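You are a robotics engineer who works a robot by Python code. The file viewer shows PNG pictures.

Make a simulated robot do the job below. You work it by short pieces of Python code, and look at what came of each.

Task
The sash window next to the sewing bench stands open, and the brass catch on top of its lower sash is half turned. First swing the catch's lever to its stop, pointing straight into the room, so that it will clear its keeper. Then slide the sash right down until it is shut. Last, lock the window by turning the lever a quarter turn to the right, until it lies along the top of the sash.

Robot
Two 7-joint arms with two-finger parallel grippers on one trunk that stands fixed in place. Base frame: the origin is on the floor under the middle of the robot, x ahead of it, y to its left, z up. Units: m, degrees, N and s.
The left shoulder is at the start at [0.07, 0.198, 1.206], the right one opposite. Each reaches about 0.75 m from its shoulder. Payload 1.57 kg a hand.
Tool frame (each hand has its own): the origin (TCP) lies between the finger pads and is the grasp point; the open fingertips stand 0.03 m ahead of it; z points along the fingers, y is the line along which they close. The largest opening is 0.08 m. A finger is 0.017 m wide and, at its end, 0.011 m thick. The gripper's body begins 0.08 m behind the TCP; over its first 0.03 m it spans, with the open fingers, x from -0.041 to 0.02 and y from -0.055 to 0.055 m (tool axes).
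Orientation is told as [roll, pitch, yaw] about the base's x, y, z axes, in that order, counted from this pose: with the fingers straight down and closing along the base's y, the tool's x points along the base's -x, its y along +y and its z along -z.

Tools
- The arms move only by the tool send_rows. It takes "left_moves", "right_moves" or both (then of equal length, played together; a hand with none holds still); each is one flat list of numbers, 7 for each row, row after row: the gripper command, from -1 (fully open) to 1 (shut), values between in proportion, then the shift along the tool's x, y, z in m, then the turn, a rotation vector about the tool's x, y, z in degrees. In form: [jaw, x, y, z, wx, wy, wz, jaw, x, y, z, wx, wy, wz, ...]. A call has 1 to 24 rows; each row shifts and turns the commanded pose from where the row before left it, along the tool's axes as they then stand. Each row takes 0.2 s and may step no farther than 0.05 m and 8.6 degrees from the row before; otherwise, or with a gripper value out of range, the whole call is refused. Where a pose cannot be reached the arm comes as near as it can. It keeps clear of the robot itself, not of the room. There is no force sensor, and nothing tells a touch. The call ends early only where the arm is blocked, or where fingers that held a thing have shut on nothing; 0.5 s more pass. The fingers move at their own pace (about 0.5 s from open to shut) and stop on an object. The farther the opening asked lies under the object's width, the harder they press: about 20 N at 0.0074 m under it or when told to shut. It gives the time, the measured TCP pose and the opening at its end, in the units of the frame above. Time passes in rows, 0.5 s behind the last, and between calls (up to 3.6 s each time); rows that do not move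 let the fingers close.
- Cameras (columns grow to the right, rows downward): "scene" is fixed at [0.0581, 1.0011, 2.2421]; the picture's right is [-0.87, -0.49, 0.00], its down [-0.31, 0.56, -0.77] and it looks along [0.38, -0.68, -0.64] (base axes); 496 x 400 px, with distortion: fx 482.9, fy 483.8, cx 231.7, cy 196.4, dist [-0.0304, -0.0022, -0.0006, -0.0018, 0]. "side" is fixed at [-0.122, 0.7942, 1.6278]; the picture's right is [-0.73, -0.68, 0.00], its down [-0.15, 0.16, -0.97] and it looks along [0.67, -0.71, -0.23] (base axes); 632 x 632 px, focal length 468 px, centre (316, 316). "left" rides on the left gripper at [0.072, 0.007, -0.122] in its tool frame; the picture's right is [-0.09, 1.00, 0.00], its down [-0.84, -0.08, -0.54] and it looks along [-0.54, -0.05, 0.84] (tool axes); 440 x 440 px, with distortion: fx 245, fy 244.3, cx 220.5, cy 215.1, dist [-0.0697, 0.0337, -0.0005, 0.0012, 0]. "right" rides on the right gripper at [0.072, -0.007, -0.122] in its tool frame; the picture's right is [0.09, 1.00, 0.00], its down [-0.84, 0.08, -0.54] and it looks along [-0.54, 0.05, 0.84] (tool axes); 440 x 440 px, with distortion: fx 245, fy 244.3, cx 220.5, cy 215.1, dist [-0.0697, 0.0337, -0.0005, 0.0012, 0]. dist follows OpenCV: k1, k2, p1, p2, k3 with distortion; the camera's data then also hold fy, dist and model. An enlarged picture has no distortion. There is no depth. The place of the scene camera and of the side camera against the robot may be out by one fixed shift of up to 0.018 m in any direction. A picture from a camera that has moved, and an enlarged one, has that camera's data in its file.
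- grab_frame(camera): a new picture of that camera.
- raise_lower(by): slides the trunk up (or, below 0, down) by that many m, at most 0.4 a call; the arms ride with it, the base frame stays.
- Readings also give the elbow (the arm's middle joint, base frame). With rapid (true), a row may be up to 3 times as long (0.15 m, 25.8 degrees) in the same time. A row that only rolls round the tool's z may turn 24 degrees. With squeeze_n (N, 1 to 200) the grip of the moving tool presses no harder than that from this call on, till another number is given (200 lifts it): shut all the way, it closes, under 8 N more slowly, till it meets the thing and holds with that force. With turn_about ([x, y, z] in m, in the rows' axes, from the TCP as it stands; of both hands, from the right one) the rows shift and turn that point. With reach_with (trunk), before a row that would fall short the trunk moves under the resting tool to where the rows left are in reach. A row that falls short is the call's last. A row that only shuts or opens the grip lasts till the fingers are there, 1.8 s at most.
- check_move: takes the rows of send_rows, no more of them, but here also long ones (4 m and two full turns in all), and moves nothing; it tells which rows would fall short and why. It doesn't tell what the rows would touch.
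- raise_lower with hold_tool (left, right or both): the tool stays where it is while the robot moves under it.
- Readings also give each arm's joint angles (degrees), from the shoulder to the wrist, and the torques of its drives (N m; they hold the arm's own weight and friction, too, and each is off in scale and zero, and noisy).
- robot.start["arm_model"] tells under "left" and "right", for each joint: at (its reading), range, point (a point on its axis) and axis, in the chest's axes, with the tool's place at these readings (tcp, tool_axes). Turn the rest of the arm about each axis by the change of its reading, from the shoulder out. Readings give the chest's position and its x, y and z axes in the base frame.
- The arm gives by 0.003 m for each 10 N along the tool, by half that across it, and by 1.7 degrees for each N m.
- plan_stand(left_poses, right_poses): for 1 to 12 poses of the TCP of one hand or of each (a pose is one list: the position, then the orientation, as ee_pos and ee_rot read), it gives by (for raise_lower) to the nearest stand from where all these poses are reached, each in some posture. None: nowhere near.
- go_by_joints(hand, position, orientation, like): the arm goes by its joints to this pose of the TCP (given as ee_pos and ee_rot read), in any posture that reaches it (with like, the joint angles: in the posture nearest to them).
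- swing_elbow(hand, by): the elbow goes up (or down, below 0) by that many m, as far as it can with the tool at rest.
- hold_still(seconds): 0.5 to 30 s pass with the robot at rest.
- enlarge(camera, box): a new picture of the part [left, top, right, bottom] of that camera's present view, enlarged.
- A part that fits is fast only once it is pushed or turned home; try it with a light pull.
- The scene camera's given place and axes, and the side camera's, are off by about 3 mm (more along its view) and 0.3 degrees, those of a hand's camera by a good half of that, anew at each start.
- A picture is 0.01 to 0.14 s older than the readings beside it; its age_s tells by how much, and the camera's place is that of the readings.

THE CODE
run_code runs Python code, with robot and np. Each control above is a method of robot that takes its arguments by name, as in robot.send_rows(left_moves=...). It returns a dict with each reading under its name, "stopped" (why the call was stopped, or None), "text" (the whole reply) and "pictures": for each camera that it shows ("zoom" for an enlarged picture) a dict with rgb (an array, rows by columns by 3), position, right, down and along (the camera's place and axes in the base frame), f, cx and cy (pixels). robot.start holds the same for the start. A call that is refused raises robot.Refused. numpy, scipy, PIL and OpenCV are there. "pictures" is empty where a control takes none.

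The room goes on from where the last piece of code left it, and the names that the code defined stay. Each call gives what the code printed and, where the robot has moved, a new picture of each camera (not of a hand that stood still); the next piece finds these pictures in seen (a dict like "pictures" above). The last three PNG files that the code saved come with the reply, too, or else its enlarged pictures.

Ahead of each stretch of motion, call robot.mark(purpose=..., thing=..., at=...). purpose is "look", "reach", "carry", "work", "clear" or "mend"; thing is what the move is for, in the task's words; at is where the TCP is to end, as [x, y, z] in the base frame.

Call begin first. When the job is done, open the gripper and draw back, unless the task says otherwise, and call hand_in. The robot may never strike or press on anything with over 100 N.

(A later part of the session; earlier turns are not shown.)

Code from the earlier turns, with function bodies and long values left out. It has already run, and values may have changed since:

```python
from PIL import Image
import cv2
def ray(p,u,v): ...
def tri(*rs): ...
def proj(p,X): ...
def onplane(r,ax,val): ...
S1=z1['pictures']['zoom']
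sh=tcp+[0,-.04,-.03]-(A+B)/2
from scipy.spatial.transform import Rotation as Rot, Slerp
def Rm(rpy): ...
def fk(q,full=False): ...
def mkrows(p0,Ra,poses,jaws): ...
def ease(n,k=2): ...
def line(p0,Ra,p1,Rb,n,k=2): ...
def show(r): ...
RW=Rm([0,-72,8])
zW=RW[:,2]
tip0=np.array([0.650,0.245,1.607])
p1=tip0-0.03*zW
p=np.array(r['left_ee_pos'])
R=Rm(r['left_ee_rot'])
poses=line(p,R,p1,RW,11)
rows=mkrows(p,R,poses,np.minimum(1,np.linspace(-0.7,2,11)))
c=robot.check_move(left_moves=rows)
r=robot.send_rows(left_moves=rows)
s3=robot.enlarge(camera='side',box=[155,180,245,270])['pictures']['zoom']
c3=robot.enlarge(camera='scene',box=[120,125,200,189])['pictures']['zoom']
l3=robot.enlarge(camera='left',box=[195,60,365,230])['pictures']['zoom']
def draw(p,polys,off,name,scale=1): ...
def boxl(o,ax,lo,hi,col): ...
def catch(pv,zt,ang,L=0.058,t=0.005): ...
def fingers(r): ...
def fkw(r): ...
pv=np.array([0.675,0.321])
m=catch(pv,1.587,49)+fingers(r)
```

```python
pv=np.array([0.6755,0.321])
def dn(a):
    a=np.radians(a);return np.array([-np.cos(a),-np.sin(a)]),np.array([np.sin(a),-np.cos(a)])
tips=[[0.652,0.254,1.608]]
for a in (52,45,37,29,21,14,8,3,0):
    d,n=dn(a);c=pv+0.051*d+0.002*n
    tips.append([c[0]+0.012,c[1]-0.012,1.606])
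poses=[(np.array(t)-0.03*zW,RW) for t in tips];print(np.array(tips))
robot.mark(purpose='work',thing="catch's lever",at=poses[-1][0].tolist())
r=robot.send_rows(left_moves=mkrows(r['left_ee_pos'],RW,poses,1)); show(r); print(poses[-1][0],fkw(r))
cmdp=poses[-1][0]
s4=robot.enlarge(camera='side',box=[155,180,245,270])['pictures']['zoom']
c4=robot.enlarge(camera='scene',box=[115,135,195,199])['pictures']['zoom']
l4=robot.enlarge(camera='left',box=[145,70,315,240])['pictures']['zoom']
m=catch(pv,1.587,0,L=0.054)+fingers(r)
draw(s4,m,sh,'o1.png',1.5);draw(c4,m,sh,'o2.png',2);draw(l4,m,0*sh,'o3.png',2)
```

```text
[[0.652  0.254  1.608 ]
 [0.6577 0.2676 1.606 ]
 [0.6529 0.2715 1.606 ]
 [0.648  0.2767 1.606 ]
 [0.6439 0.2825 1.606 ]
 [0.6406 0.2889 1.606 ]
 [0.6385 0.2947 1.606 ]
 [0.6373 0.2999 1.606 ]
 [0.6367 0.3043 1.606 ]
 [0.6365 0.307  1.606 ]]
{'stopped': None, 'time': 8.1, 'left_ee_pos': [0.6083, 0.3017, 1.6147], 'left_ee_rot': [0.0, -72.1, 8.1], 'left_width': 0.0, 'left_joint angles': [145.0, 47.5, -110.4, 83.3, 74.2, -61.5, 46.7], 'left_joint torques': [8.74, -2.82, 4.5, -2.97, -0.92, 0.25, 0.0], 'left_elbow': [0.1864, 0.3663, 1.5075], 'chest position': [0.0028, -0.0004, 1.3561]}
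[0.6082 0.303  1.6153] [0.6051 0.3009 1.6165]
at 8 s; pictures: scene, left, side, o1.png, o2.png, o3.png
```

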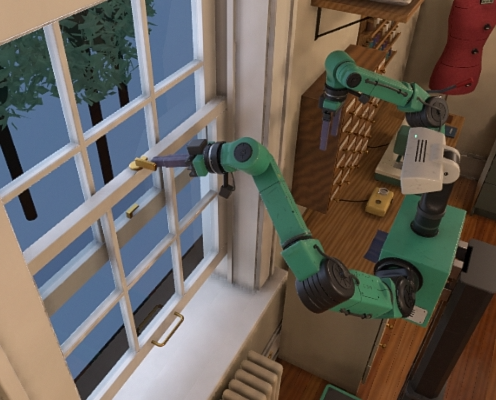

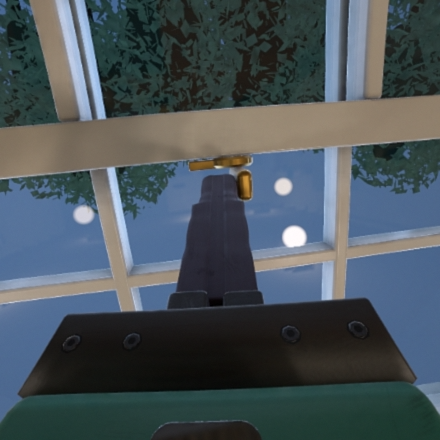

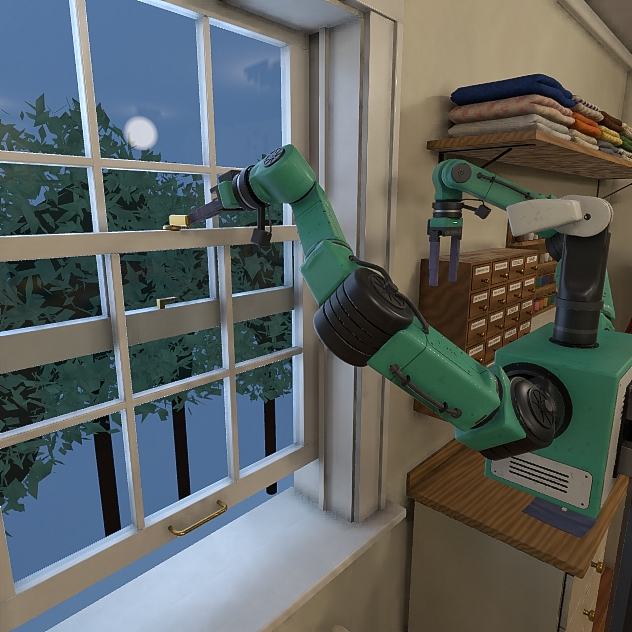

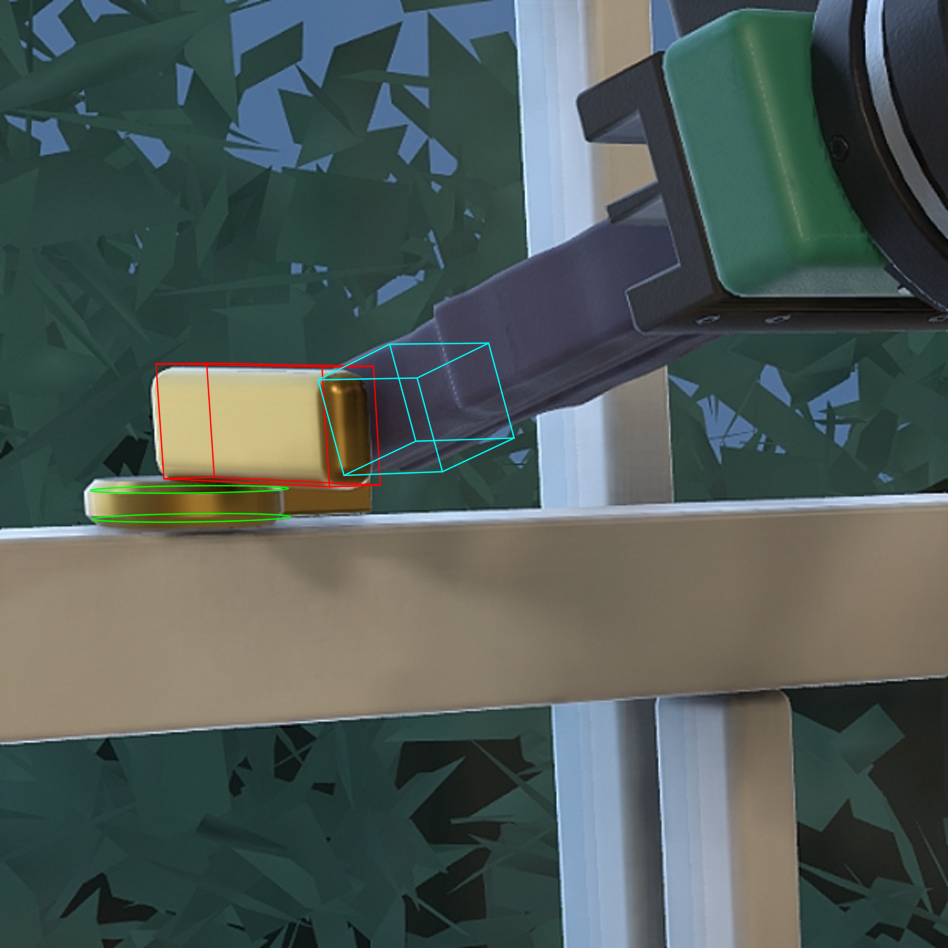

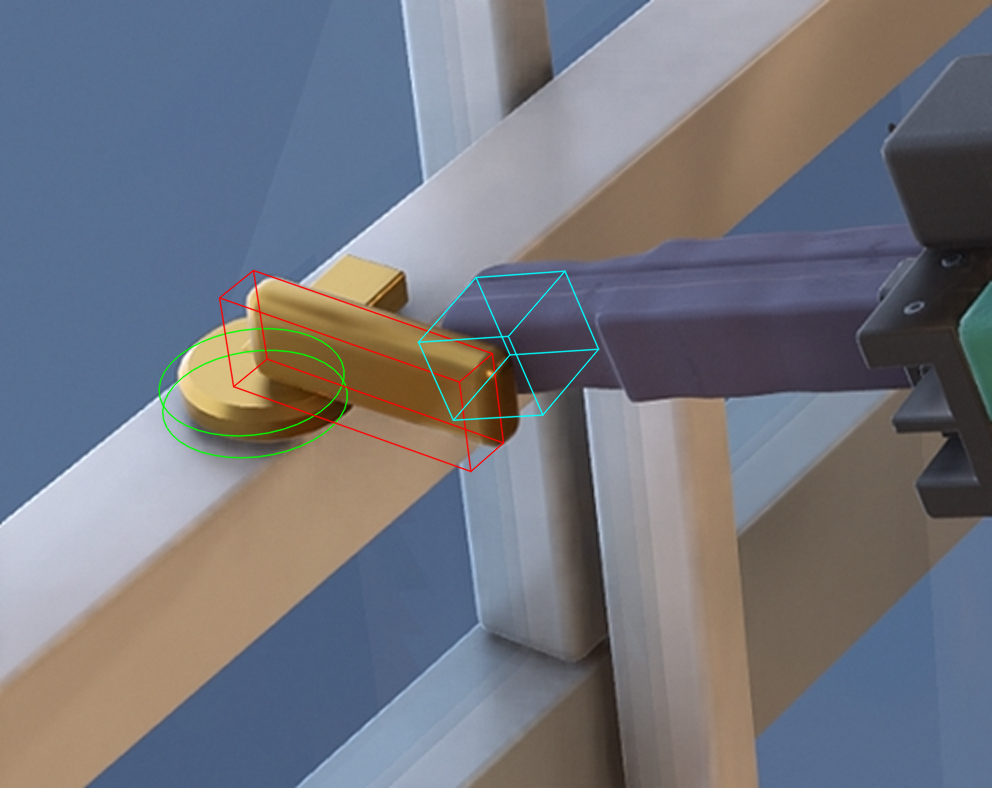

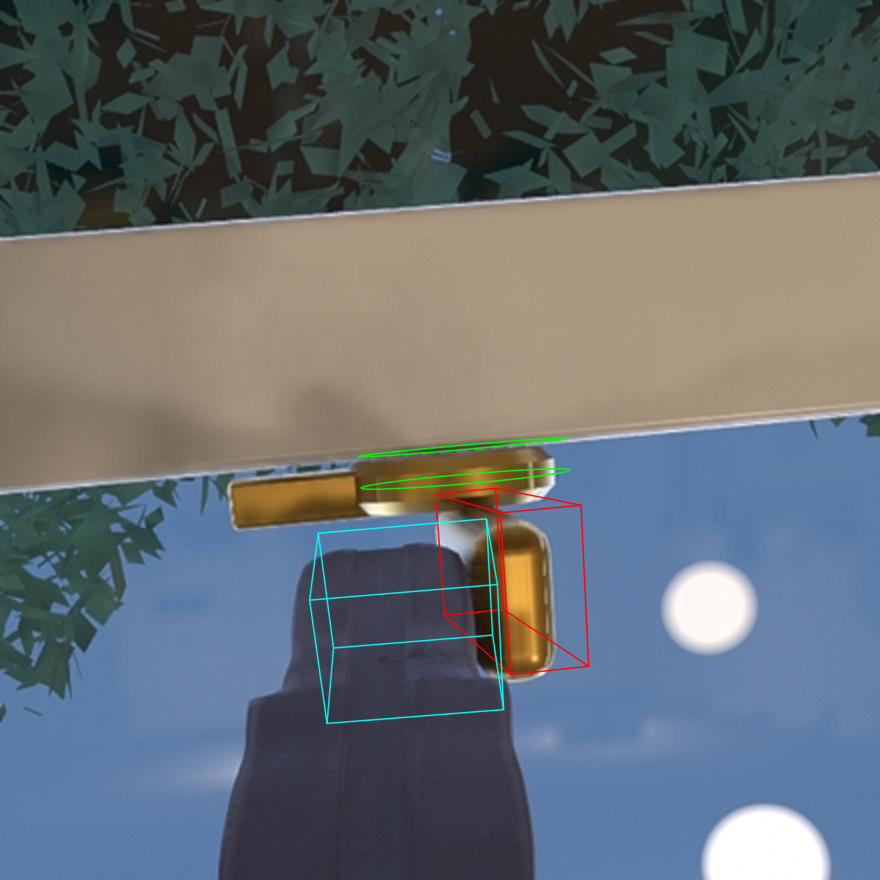

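```python
pn=cmdp+[0,0.0025,0]
r=robot.send_rows(left_moves=mkrows(cmdp,RW,[(pn,RW)],1)); show(r); cmdp=pn; print(cmdp,fkw(r))
c5=robot.enlarge(camera='scene',box=[115,135,195,199])['pictures']['zoom']
s5=robot.enlarge(camera='side',box=[155,180,245,270])['pictures']['zoom']
l5=robot.enlarge(camera='left',box=[145,70,315,240])['pictures']['zoom']
def up(a,s): return cv2.resize(a,None,fx=s,fy=s,interpolation=cv2.INTER_CUBIC)
Image.fromarray(up(np.vstack([c4['rgb'][110:240,70:370],c5['rgb'][110:240,70:370]]),3)).save('o1.png')
Image.fromarray(up(np.vstack([s4['rgb'][210:360,40:340],s5['rgb'][210:360,40:340]]),3)).save('o2.png')
Image.fromarray(up(np.vstack([l4['rgb'][210:360,80:330],l5['rgb'][210:360,80:330]]),3)).save('o3.png')
```

```text
{'stopped': None, 'time': 8.5, 'left_ee_pos': [0.6085, 0.3029, 1.6143], 'left_ee_rot': [-0.1, -71.9, 8.0], 'left_width': 0.0, 'left_joint angles': [145.0, 47.7, -110.3, 83.1, 74.4, -61.5, 46.2], 'left_joint torques': [8.97, -2.84, 4.98, -3.59, -1.37, 0.47, -0.02], 'left_elbow': [0.1833, 0.3665, 1.5061], 'chest position': [0.0034, -0.0005, 1.3558]}
[0.6082 0.3055 1.6153] [0.6054 0.3031 1.6165]
at 9 s; pictures: scene, side, o1.png, o2.png, o3.png
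```

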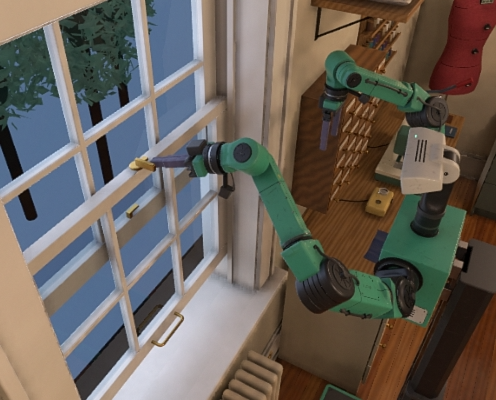

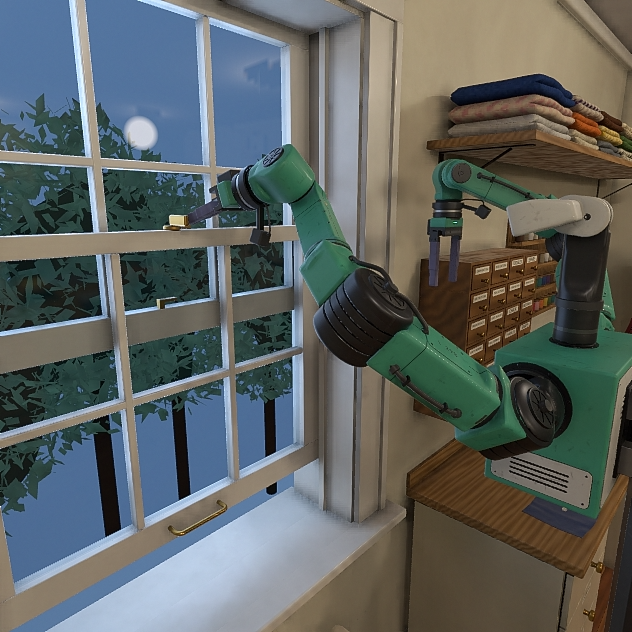

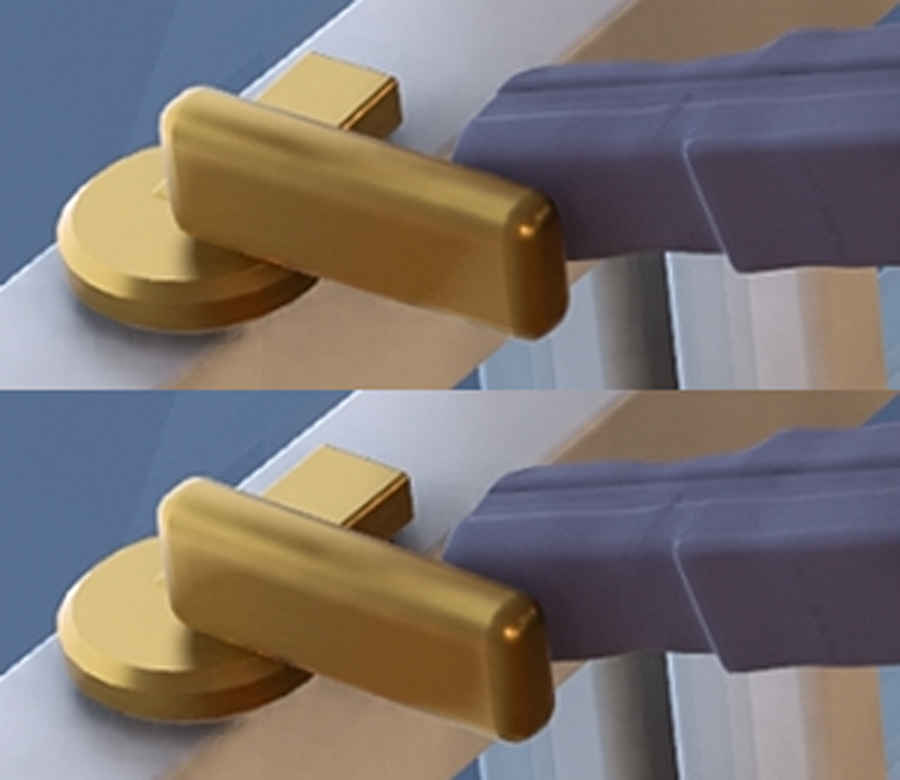

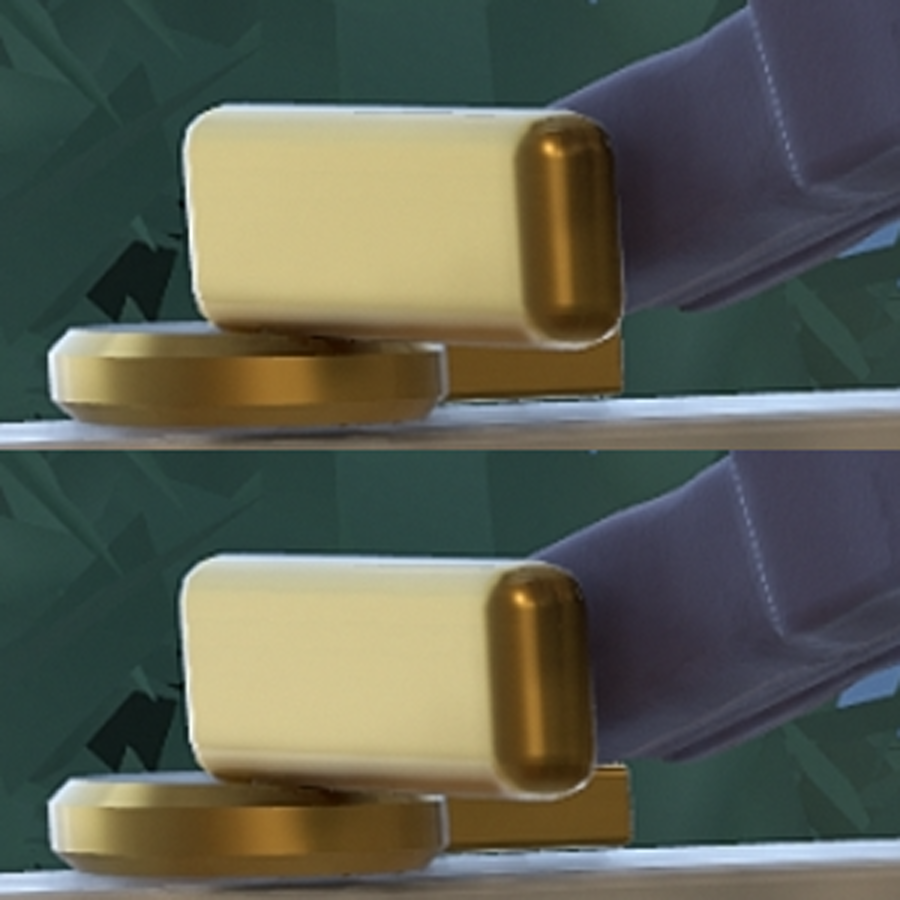

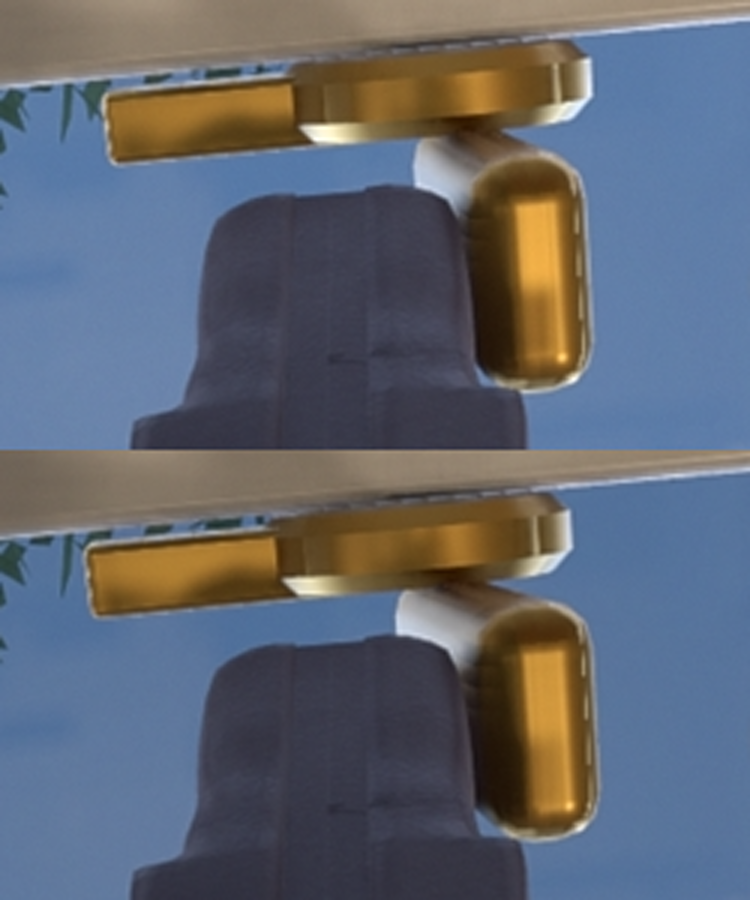

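```python
from scipy.ndimage import map_coordinates, gaussian_filter
def edge(p,a,b,w=4,n=30):
    im=gaussian_filter(p['rgb'].astype(float),(0.8,0.8,0));a=np.array(a,float);b=np.array(b,float)
    t=(b-a)/np.linalg.norm(b-a);nn=np.array([-t[1],t[0]]);ss=np.arange(-w,w+.01,.1);out=[]
    for s in np.linspace(0,1,n):
        c=a+(b-a)*s;P=c+ss[:,None]*nn
        v=np.array([map_coordinates(im[...,k],[P[:,1],P[:,0]],order=3) for k in range(3)]).T
        g=np.linalg.norm(np.gradient(v,axis=0),axis=1);out.append(P[g.argmax()])
    return np.array(out)
def edgeang(p,a,b,z,w=3):
    E=edge(p,a,b,w);X=np.array([onplane(ray(p,*e),2,z)[:2] for e in E])
    l=cv2.fitLine((X*1000).astype(np.float32),cv2.DIST_HUBER,0.2,0.001,0.001).ravel()
    return np.degrees(np.arctan2(l[1],l[0]))%180, l[2:]
f=lambda u,v:(70+u/3,110+v/3)
print('before',edgeang(c4,f(225,93),f(510,176),1.615))
print('after',edgeang(c5,f(225,95),f(500,188),1.615))
print('after bottom',edgeang(c5,f(330,295),f(480,344),1.596))
print('rail back',edgeang(c5,(5,257),(70,205),1.586),edgeang(c5,(225,82),(320,6),1.586))
print('rail bottom',edgeang(c5,(90,360),(220,244),1.552))
Image.fromarray(up(c5['rgb'],2)).save('o1.png')
```

```text
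before (np.float32(1.9646671), array([659.4683, 316.2168], dtype=float32))
after (np.float32(178.51295), array([659.4809, 317.794 ], dtype=float32))
after bottom (np.float32(1.8815244), array([651.3588, 323.6002], dtype=float32))
rail back (np.float32(89.687225), array([707.9409, 344.4892], dtype=float32)) (np.float32(89.72628), array([707.046 , 203.7279], dtype=float32))
rail bottom (np.float32(90.635445), array([675.9232, 315.3819], dtype=float32))
at 9 s; pictures: o1.png
```

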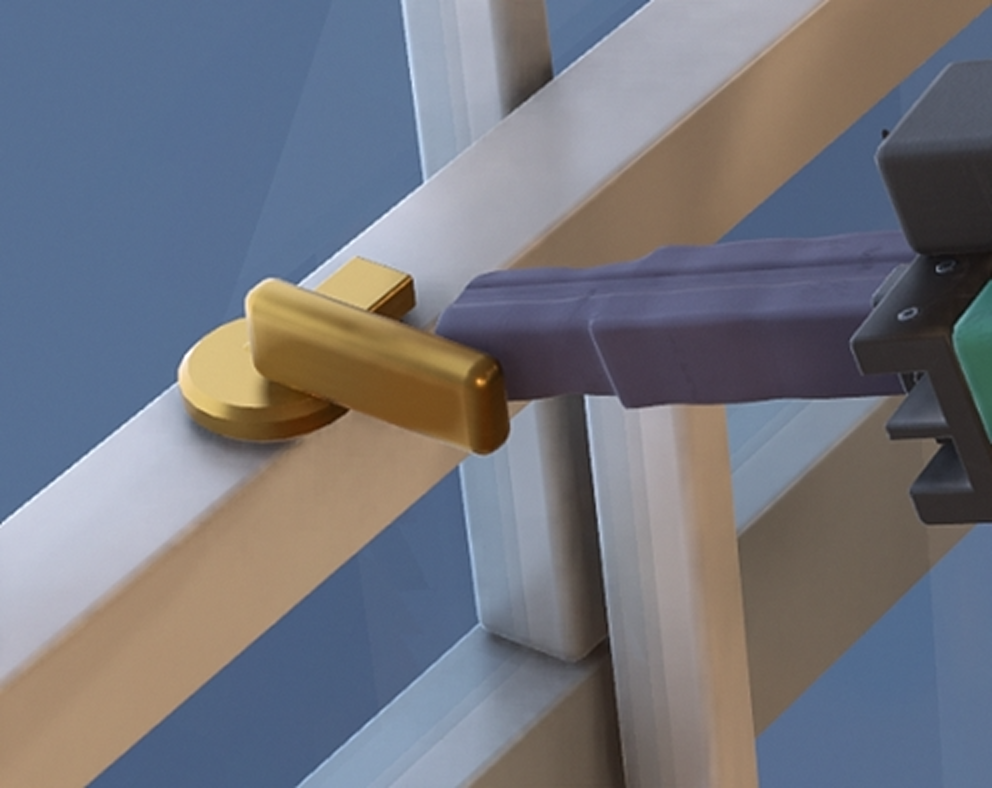

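```python
pn=cmdp+[0,0.002,0]
r=robot.send_rows(left_moves=mkrows(cmdp,RW,[(pn,RW)],1)); show(r); cmdp=pn; print(cmdp,fkw(r))
c6=robot.enlarge(camera='scene',box=[115,135,195,199])['pictures']['zoom']
s6=robot.enlarge(camera='side',box=[155,180,245,270])['pictures']['zoom']
print('after',edgeang(c6,f(225,95),f(495,190),1.615))
Image.fromarray(up(np.vstack([c5['rgb'][110:240,70:370],c6['rgb'][110:240,70:370]]),3)).save('o1.png')
Image.fromarray(up(np.vstack([s5['rgb'][210:360,40:340],s6['rgb'][210:360,40:340]]),3)).save('o2.png')
```

```text
{'stopped': None, 'time': 8.8, 'left_ee_pos': [0.6085, 0.3031, 1.6143], 'left_ee_rot': [-0.1, -71.9, 7.9], 'left_width': 0.0, 'left_joint angles': [145.0, 47.7, -110.2, 83.0, 74.5, -61.5, 46.0], 'left_joint torques': [9.6, -1.57, 5.18, -4.42, -1.58, 0.5, -0.04], 'left_elbow': [0.1833, 0.3665, 1.5061], 'chest position': [0.0033, -0.0008, 1.3559]}
[0.6082 0.3075 1.6153] [0.6051 0.3029 1.6173]
after (np.float32(178.51056), array([659.5175, 317.7803], dtype=float32))
at 9 s; pictures: scene, side, o1.png, o2.png
```

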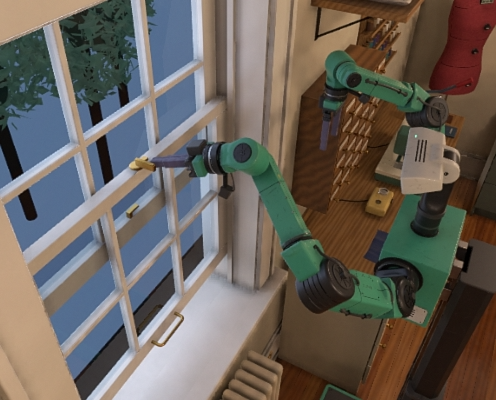

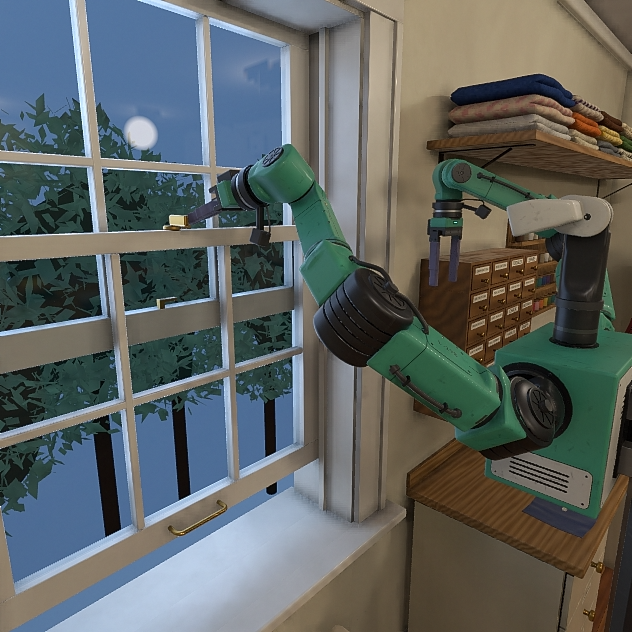

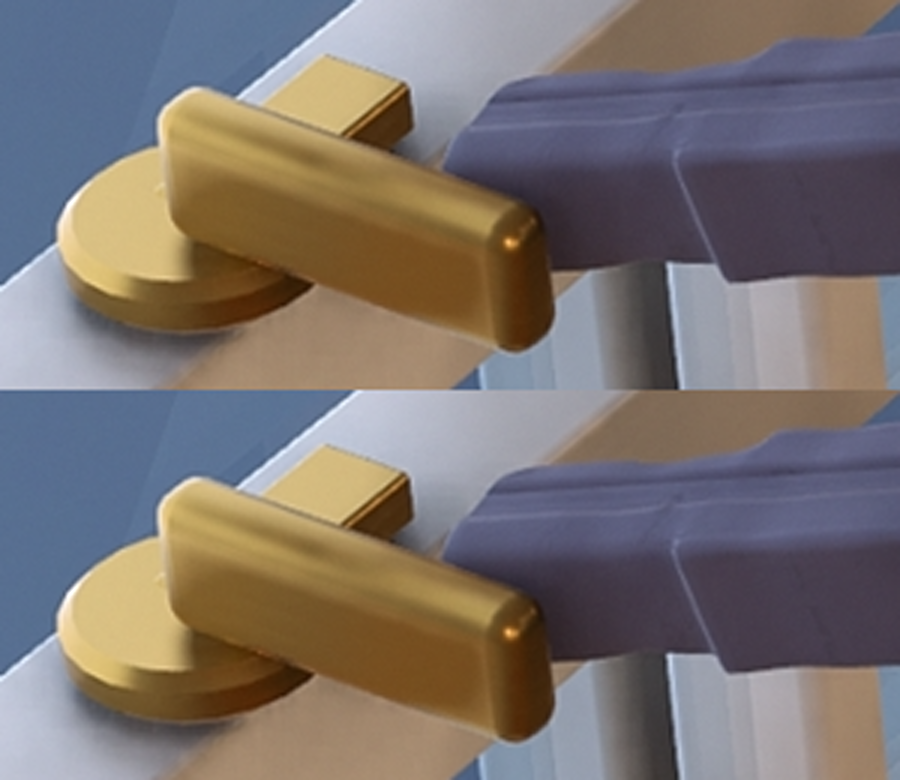

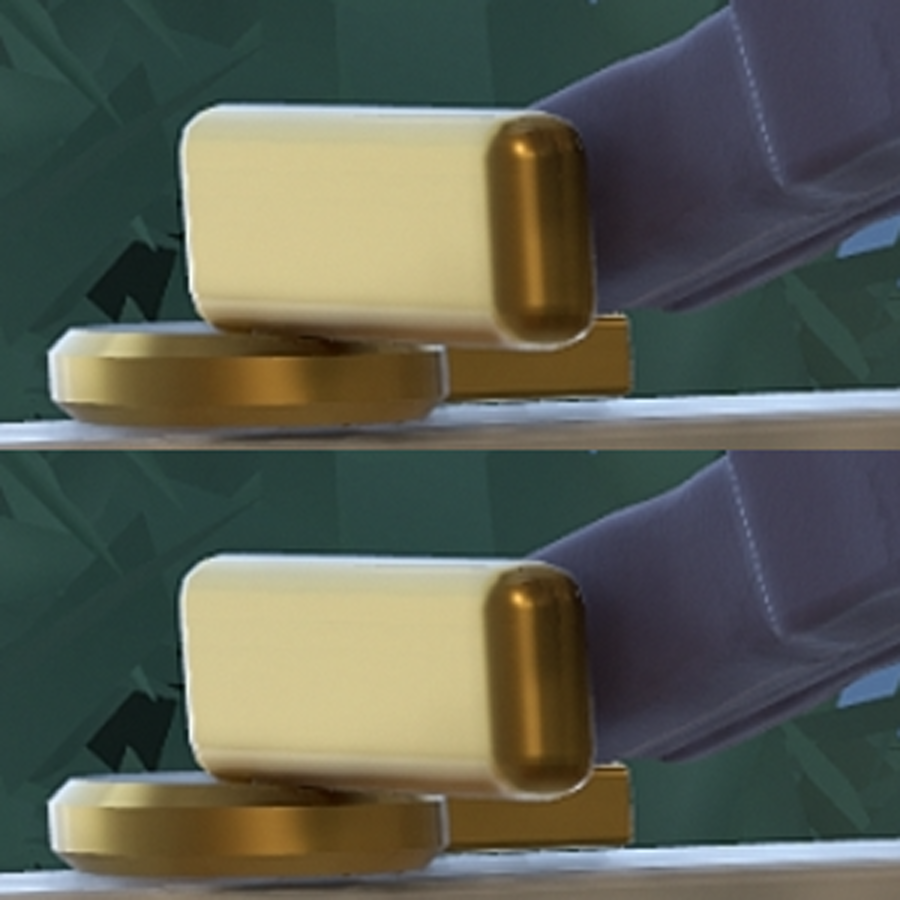

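```python
tips=[(0.6365,0.301,1.608),(0.638,0.299,1.625),(0.643,0.308,1.638),(0.653,0.327,1.641),(0.666,0.350,1.638),(0.679,0.366,1.627),(0.686,0.370,1.612),(0.687,0.370,1.600)]
poses=[(np.array(t)-0.03*zW,RW) for t in tips]
rows=mkrows(cmdp,RW,poses,1)
c=robot.check_move(left_moves=rows);print(c['text'])
assert 'every row' in c['text']
robot.mark(purpose='reach',thing="lower sash",at=poses[-1][0].tolist())
r=robot.send_rows(left_moves=rows); show(r); cmdp=poses[-1][0]; print(cmdp,fkw(r)); rfree=r
assert r['stopped'] is None and np.linalg.norm(cmdp-r['left_ee_pos'])<0.006
poses=[(cmdp-[0,0,d],RW) for d in (0.004,0.008,0.014,0.022,0.032,0.040)]
robot.mark(purpose='work',thing="lower sash",at=(cmdp-[0,0,0.158]).tolist())
r=robot.send_rows(left_moves=mkrows(cmdp,RW,poses,1)); show(r); cmdp=poses[-1][0]; print(cmdp,fkw(r))
s7=robot.enlarge(camera='side',box=[120,200,240,320])['pictures']['zoom']
c7=robot.enlarge(camera='scene',box=[100,145,200,225])['pictures']['zoom']
```

```text
every row is in reach
{'stopped': None, 'time': 11.3, 'left_ee_pos': [0.6587, 0.3638, 1.6074], 'left_ee_rot': [-0.3, -72.0, 8.4], 'left_width': 0.0, 'left_joint angles': [136.6, 41.6, -107.9, 60.9, 80.3, -54.0, 30.7], 'left_joint torques': [11.08, -3.91, 4.6, -1.71, -0.93, 0.8, -0.06], 'left_elbow': [0.2142, 0.3438, 1.5001], 'chest position': [0.0024, 0.0017, 1.357]}
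[0.6587 0.366  1.6093] [0.6544 0.3651 1.6098]
{'stopped': None, 'time': 12.9, 'left_ee_pos': [0.6582, 0.3647, 1.5755], 'left_ee_rot': [-0.1, -73.5, 8.1], 'left_width': 0.0, 'left_joint angles': [136.8, 48.8, -112.3, 73.2, 73.5, -49.3, 39.6], 'left_joint torques': [3.07, -3.68, 1.35, -0.2, 1.44, -1.9, -0.07], 'left_elbow': [0.2036, 0.3686, 1.4854], 'chest position': [0.0024, -0.0001, 1.3562]}
[0.6587 0.366  1.5693] [0.6549 0.3638 1.5776]
at 13 s; pictures: scene, left, side, 083_zoom.png, 084_zoom.png
```

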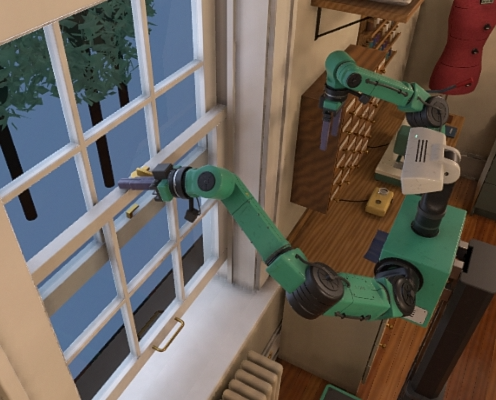

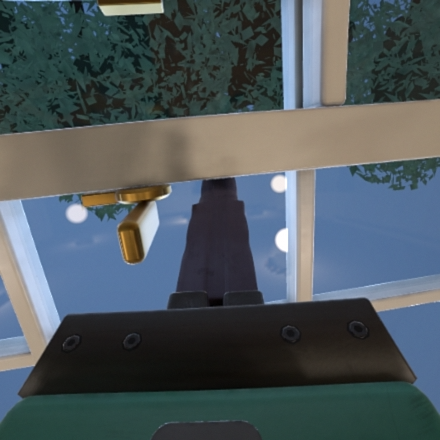

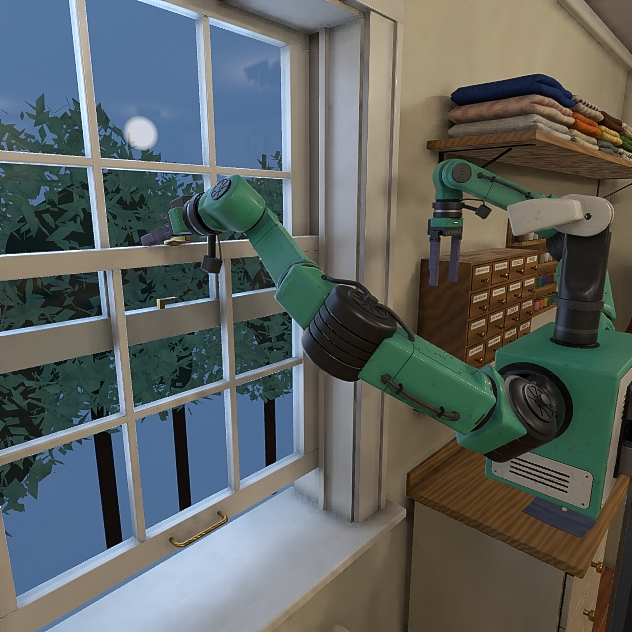

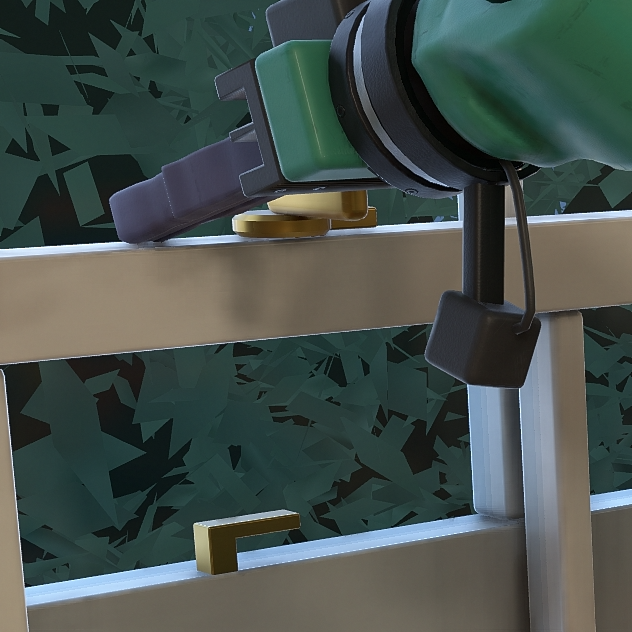

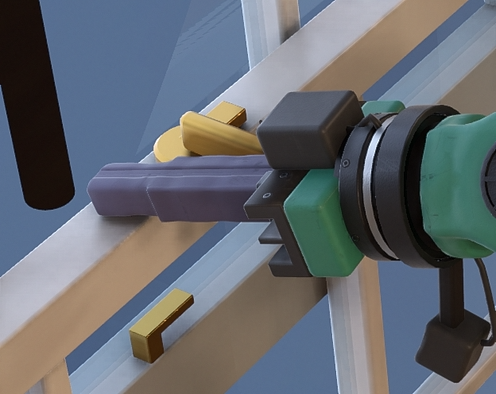

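```python
def railbot(p,a,b,w=5):
    E=edge(p,a,b,w);return np.median([onplane(ray(p,*e),0,0.6765)[2] for e in E])
zb0=railbot(S1,(10,521),(480,490)); zb=railbot(s7,(20,362),(400,325))
print(zb0,zb,'moved',zb0-zb)
left=0.153-(zb0-zb);print(left)
ds=np.cumsum([4,9,13,15,15,15,14,12,9,7,5,3,2,1.5]);ds=ds/ds[-1]*left
poses=[(cmdp-[0,0,d],RW) for d in ds]
rows=mkrows(cmdp,RW,poses,1)
c=robot.check_move(left_moves=rows);print(c['text'])
assert 'every row' in c['text'] and 0.11<left<0.135
robot.mark(purpose='work',thing="lower sash",at=(np.array(r['left_ee_pos'])-[0,0,left]).tolist())
r=robot.send_rows(left_moves=rows); show(r); cmdp=poses[-1][0]; print(cmdp,fkw(r))
s8=robot.enlarge(camera='side',box=[110,260,240,390])['pictures']['zoom']
c8=robot.enlarge(camera='scene',box=[100,180,200,260])['pictures']['zoom']
b8=robot.enlarge(camera='side',box=[170,450,350,630])['pictures']['zoom']
```

```text
1.5513778033607362 1.5238129637365456 moved 0.02756483962419054
0.12543516037580946
every row is in reach
{'stopped': None, 'time': 16.0, 'left_ee_pos': [0.6586, 0.3643, 1.4549], 'left_ee_rot': [-0.1, -73.6, 8.2], 'left_width': 0.0, 'left_joint angles': [127.8, 63.4, -117.4, 93.7, 49.5, -41.5, 60.3], 'left_joint torques': [0.03, -2.79, 0.22, 1.3, 2.02, -0.99, 0.07], 'left_elbow': [0.1861, 0.4128, 1.4269], 'chest position': [0.002, 0.0012, 1.3554]}
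[0.6587 0.366  1.4438] [0.6556 0.3652 1.4554]
at 16 s; pictures: scene, left, side, 088_zoom.png, 089_zoom.png, 090_zoom.png
```

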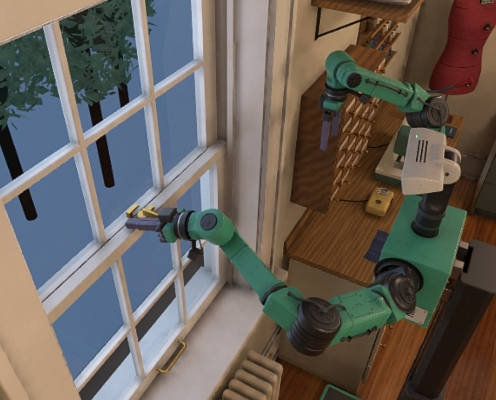

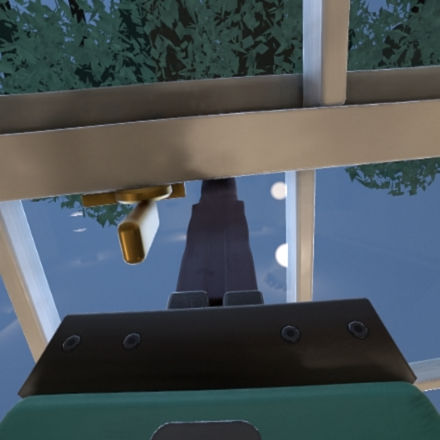

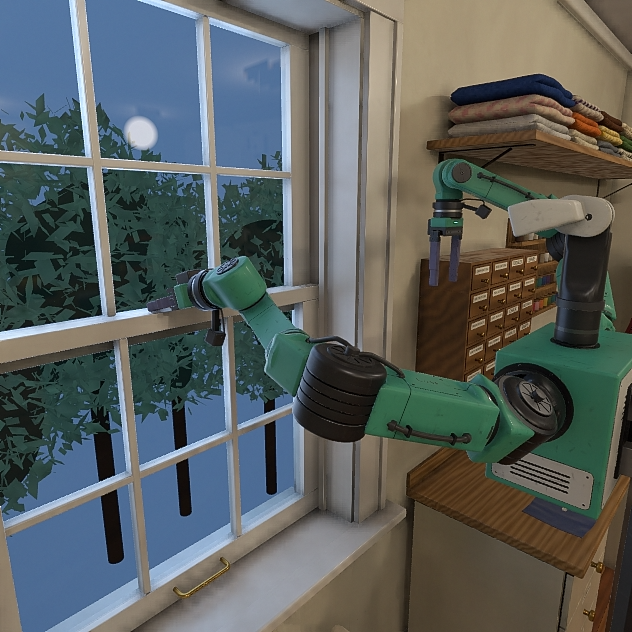

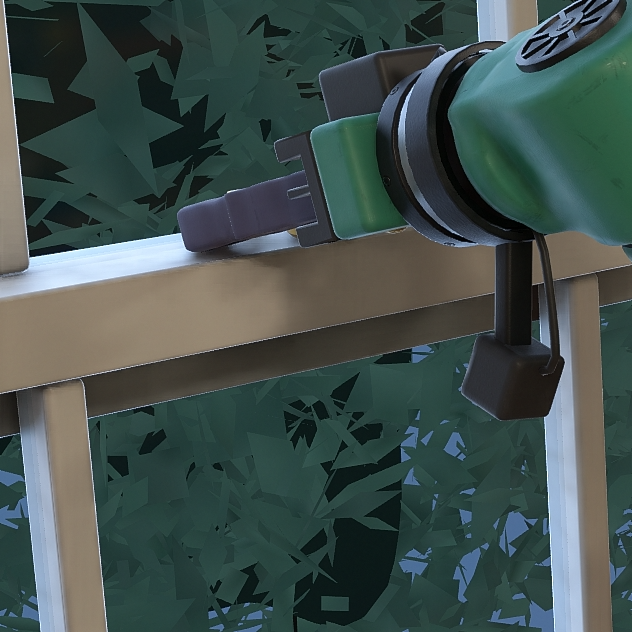

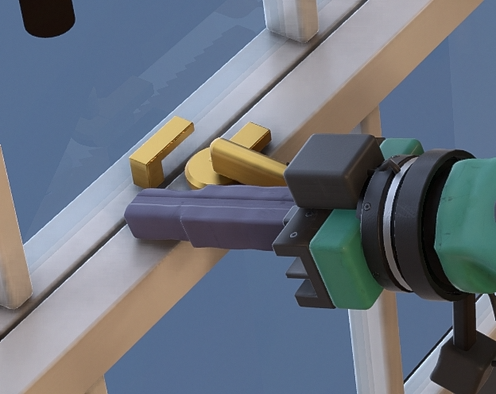

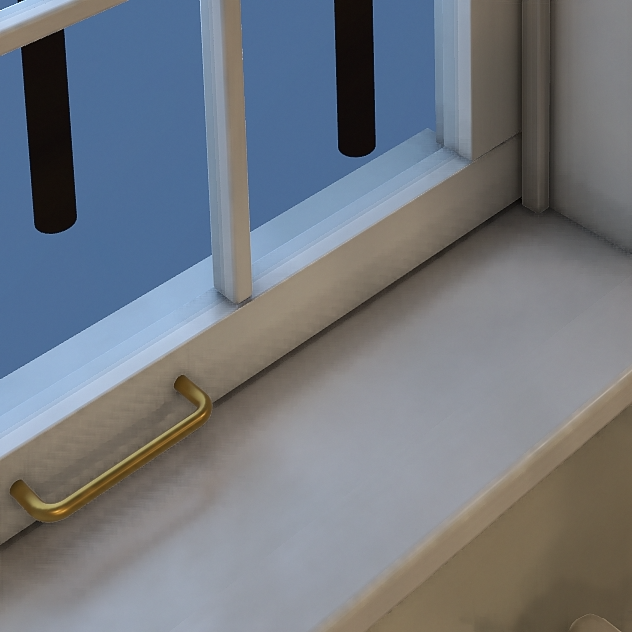

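```python
zb8=railbot(s8,(100,375),(480,297));print(zb8,zb0-zb8)
poses=[(cmdp-[0,0,d],RW) for d in (0.003,0.005)]
r=robot.send_rows(left_moves=mkrows(cmdp,RW,poses,1)); show(r); cmdp=poses[-1][0]; print(cmdp,fkw(r))
s9=robot.enlarge(camera='side',box=[110,260,240,390])['pictures']['zoom']
zb9=railbot(s9,(100,380),(480,302),w=10);print(zb9,zb0-zb9)
b9=robot.enlarge(camera='side',box=[170,450,350,630])['pictures']['zoom']
l9=robot.enlarge(camera='left',box=[70,140,210,280])['pictures']['zoom']
```

```text
1.4012861358547748 0.15009166750596137
{'stopped': None, 'time': 16.7, 'left_ee_pos': [0.6583, 0.3643, 1.4544], 'left_ee_rot': [0.0, -74.6, 8.2], 'left_width': 0.0, 'left_joint angles': [127.0, 63.9, -117.2, 94.1, 47.4, -40.8, 61.7], 'left_joint torques': [-5.09, -2.58, -3.85, 3.36, 3.6, -1.78, 0.04], 'left_elbow': [0.1838, 0.4108, 1.4235], 'chest position': [0.0006, -0.0007, 1.3561]}
[0.6587 0.366  1.4388] [0.6545 0.3632 1.4549]
1.4013057012908416 0.15007210206989452
at 17 s; pictures: scene, side, 093_zoom.png, 094_zoom.png, 095_zoom.png
```

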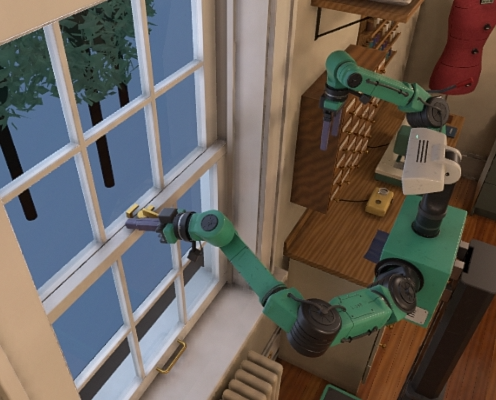

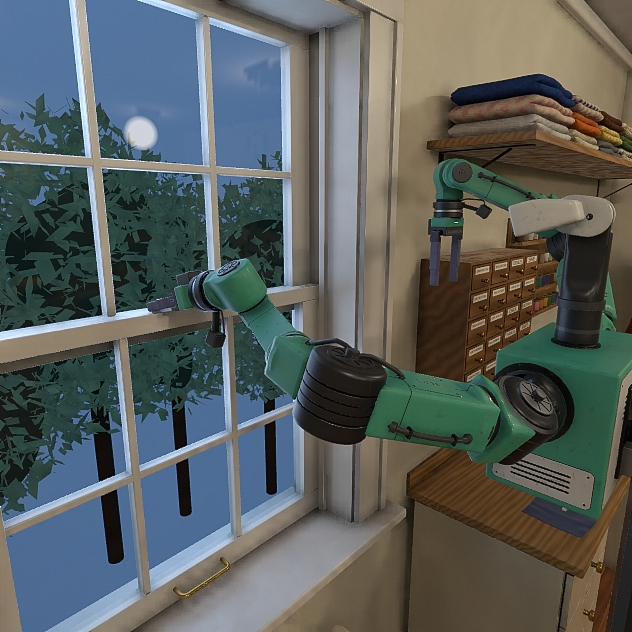

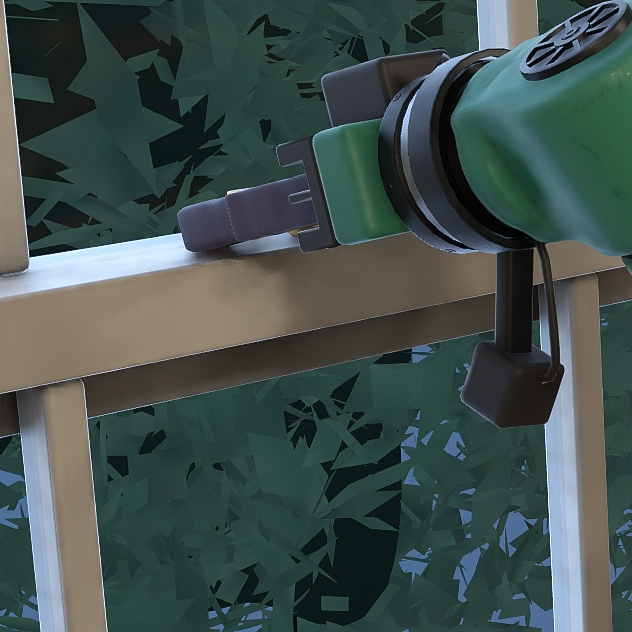

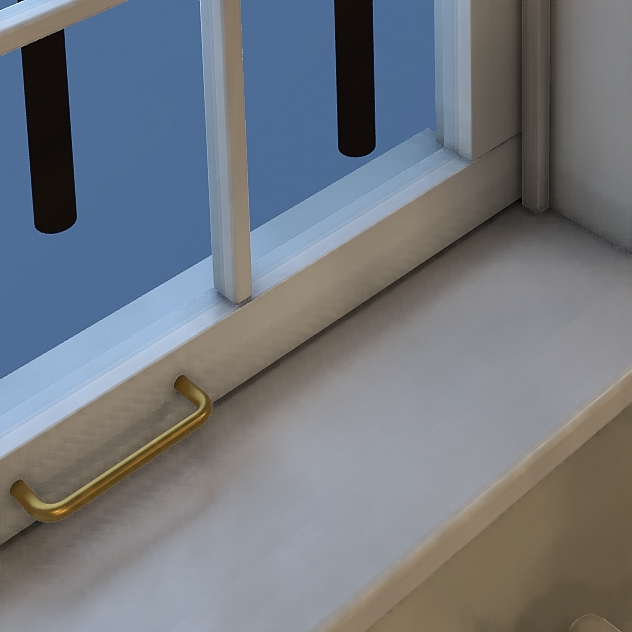

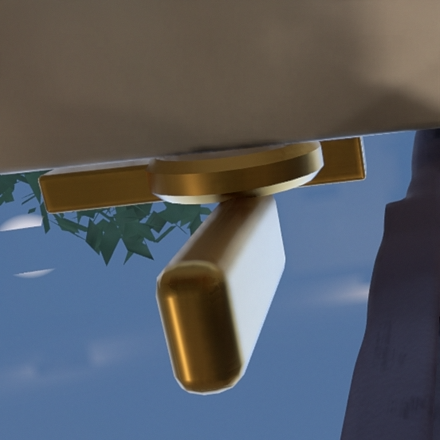

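```python
tips=[(0.687,0.370,1.443),(0.682,0.370,1.455),(0.664,0.366,1.457),(0.645,0.357,1.456),(0.637,0.346,1.456)]
poses=[(np.array(t)-0.03*zW,RW) for t in tips]
robot.mark(purpose='reach',thing="catch's lever",at=poses[-1][0].tolist())
r=robot.send_rows(left_moves=mkrows(cmdp,RW,poses,1)); show(r); cmdp=poses[-1][0]; print(cmdp,fkw(r))
s10=robot.enlarge(camera='side',box=[110,260,240,390])['pictures']['zoom']
zb10=railbot(s10,(100,375),(480,297),w=10);print(zb10,zb0-zb10)
c10=robot.enlarge(camera='scene',box=[100,180,200,260])['pictures']['zoom']
assert r['stopped'] is None and np.linalg.norm(cmdp-r['left_ee_pos'])<0.004 and abs(zb10-zb9)<0.001
fw=np.array([np.cos(np.radians(8)),np.sin(np.radians(8))]);yt=RW[:2,1]
tips=[]
for a in (0,8,18,28,38,48,58,67,75,82,87,90):
    d,n=dn(a);t=pv+0.042*d-0.008*n+0.002*fw+0.007*yt
    tips.append([t[0],t[1]+0.001,1.4555])
print(np.array(tips))
poses=[(np.array(t)-0.03*zW,RW) for t in tips]
rows=mkrows(cmdp,RW,poses,1)
c=robot.check_move(left_moves=rows);assert 'every row' in c['text'],c['text']
robot.mark(purpose='work',thing="catch's lever",at=poses[-1][0].tolist())
r=robot.send_rows(left_moves=rows); show(r); cmdp=poses[-1][0]; print(cmdp,fkw(r))
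s11=robot.enlarge(camera='side',box=[145,255,235,345])['pictures']['zoom']
c11=robot.enlarge(camera='scene',box=[110,175,190,239])['pictures']['zoom']
l11=robot.enlarge(camera='left',box=[165,110,315,260])['pictures']['zoom']
```

```text
{'stopped': None, 'time': 18.2, 'left_ee_pos': [0.6092, 0.3397, 1.4638], 'left_ee_rot': [-0.3, -72.0, 8.2], 'left_width': 0.0, 'left_joint angles': [134.6, 70.2, -116.7, 108.2, 51.0, -52.3, 60.6], 'left_joint torques': [9.12, -4.69, 6.75, -2.2, -0.92, 0.35, -0.07], 'left_elbow': [0.1571, 0.4262, 1.4234], 'chest position': [0.0028, 0.0003, 1.3564]}
[0.6087 0.342  1.4653] [0.6049 0.3406 1.467 ]
1.401291050048456 0.15008675331228005
[[0.6345 0.3372 1.4555]
 [0.6338 0.3313 1.4555]
 [0.6341 0.3238 1.4555]
 [0.6357 0.3166 1.4555]
 [0.6385 0.3097 1.4555]
 [0.6425 0.3034 1.4555]
 [0.6475 0.2978 1.4555]
 [0.6527 0.2937 1.4555]
 [0.6579 0.2907 1.4555]
 [0.6627 0.2887 1.4555]
 [0.6663 0.2877 1.4555]
 [0.6685 0.2872 1.4555]]
{'stopped': None, 'time': 20.8, 'left_ee_pos': [0.635, 0.2826, 1.4655], 'left_ee_rot': [-0.4, -72.0, 8.6], 'left_width': 0.0, 'left_joint angles': [131.0, 57.9, -116.8, 103.0, 48.4, -53.2, 70.1], 'left_joint torques': [9.84, -4.39, 6.96, -3.12, -1.27, 1.2, 0.0], 'left_elbow': [0.1949, 0.398, 1.4475], 'chest position': [-0.0, 0.0009, 1.3559]}
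[0.6403 0.2832 1.4648] [0.6336 0.2819 1.4671]
at 21 s; pictures: scene, left, side, 102_zoom.png, 103_zoom.png, 104_zoom.png
```

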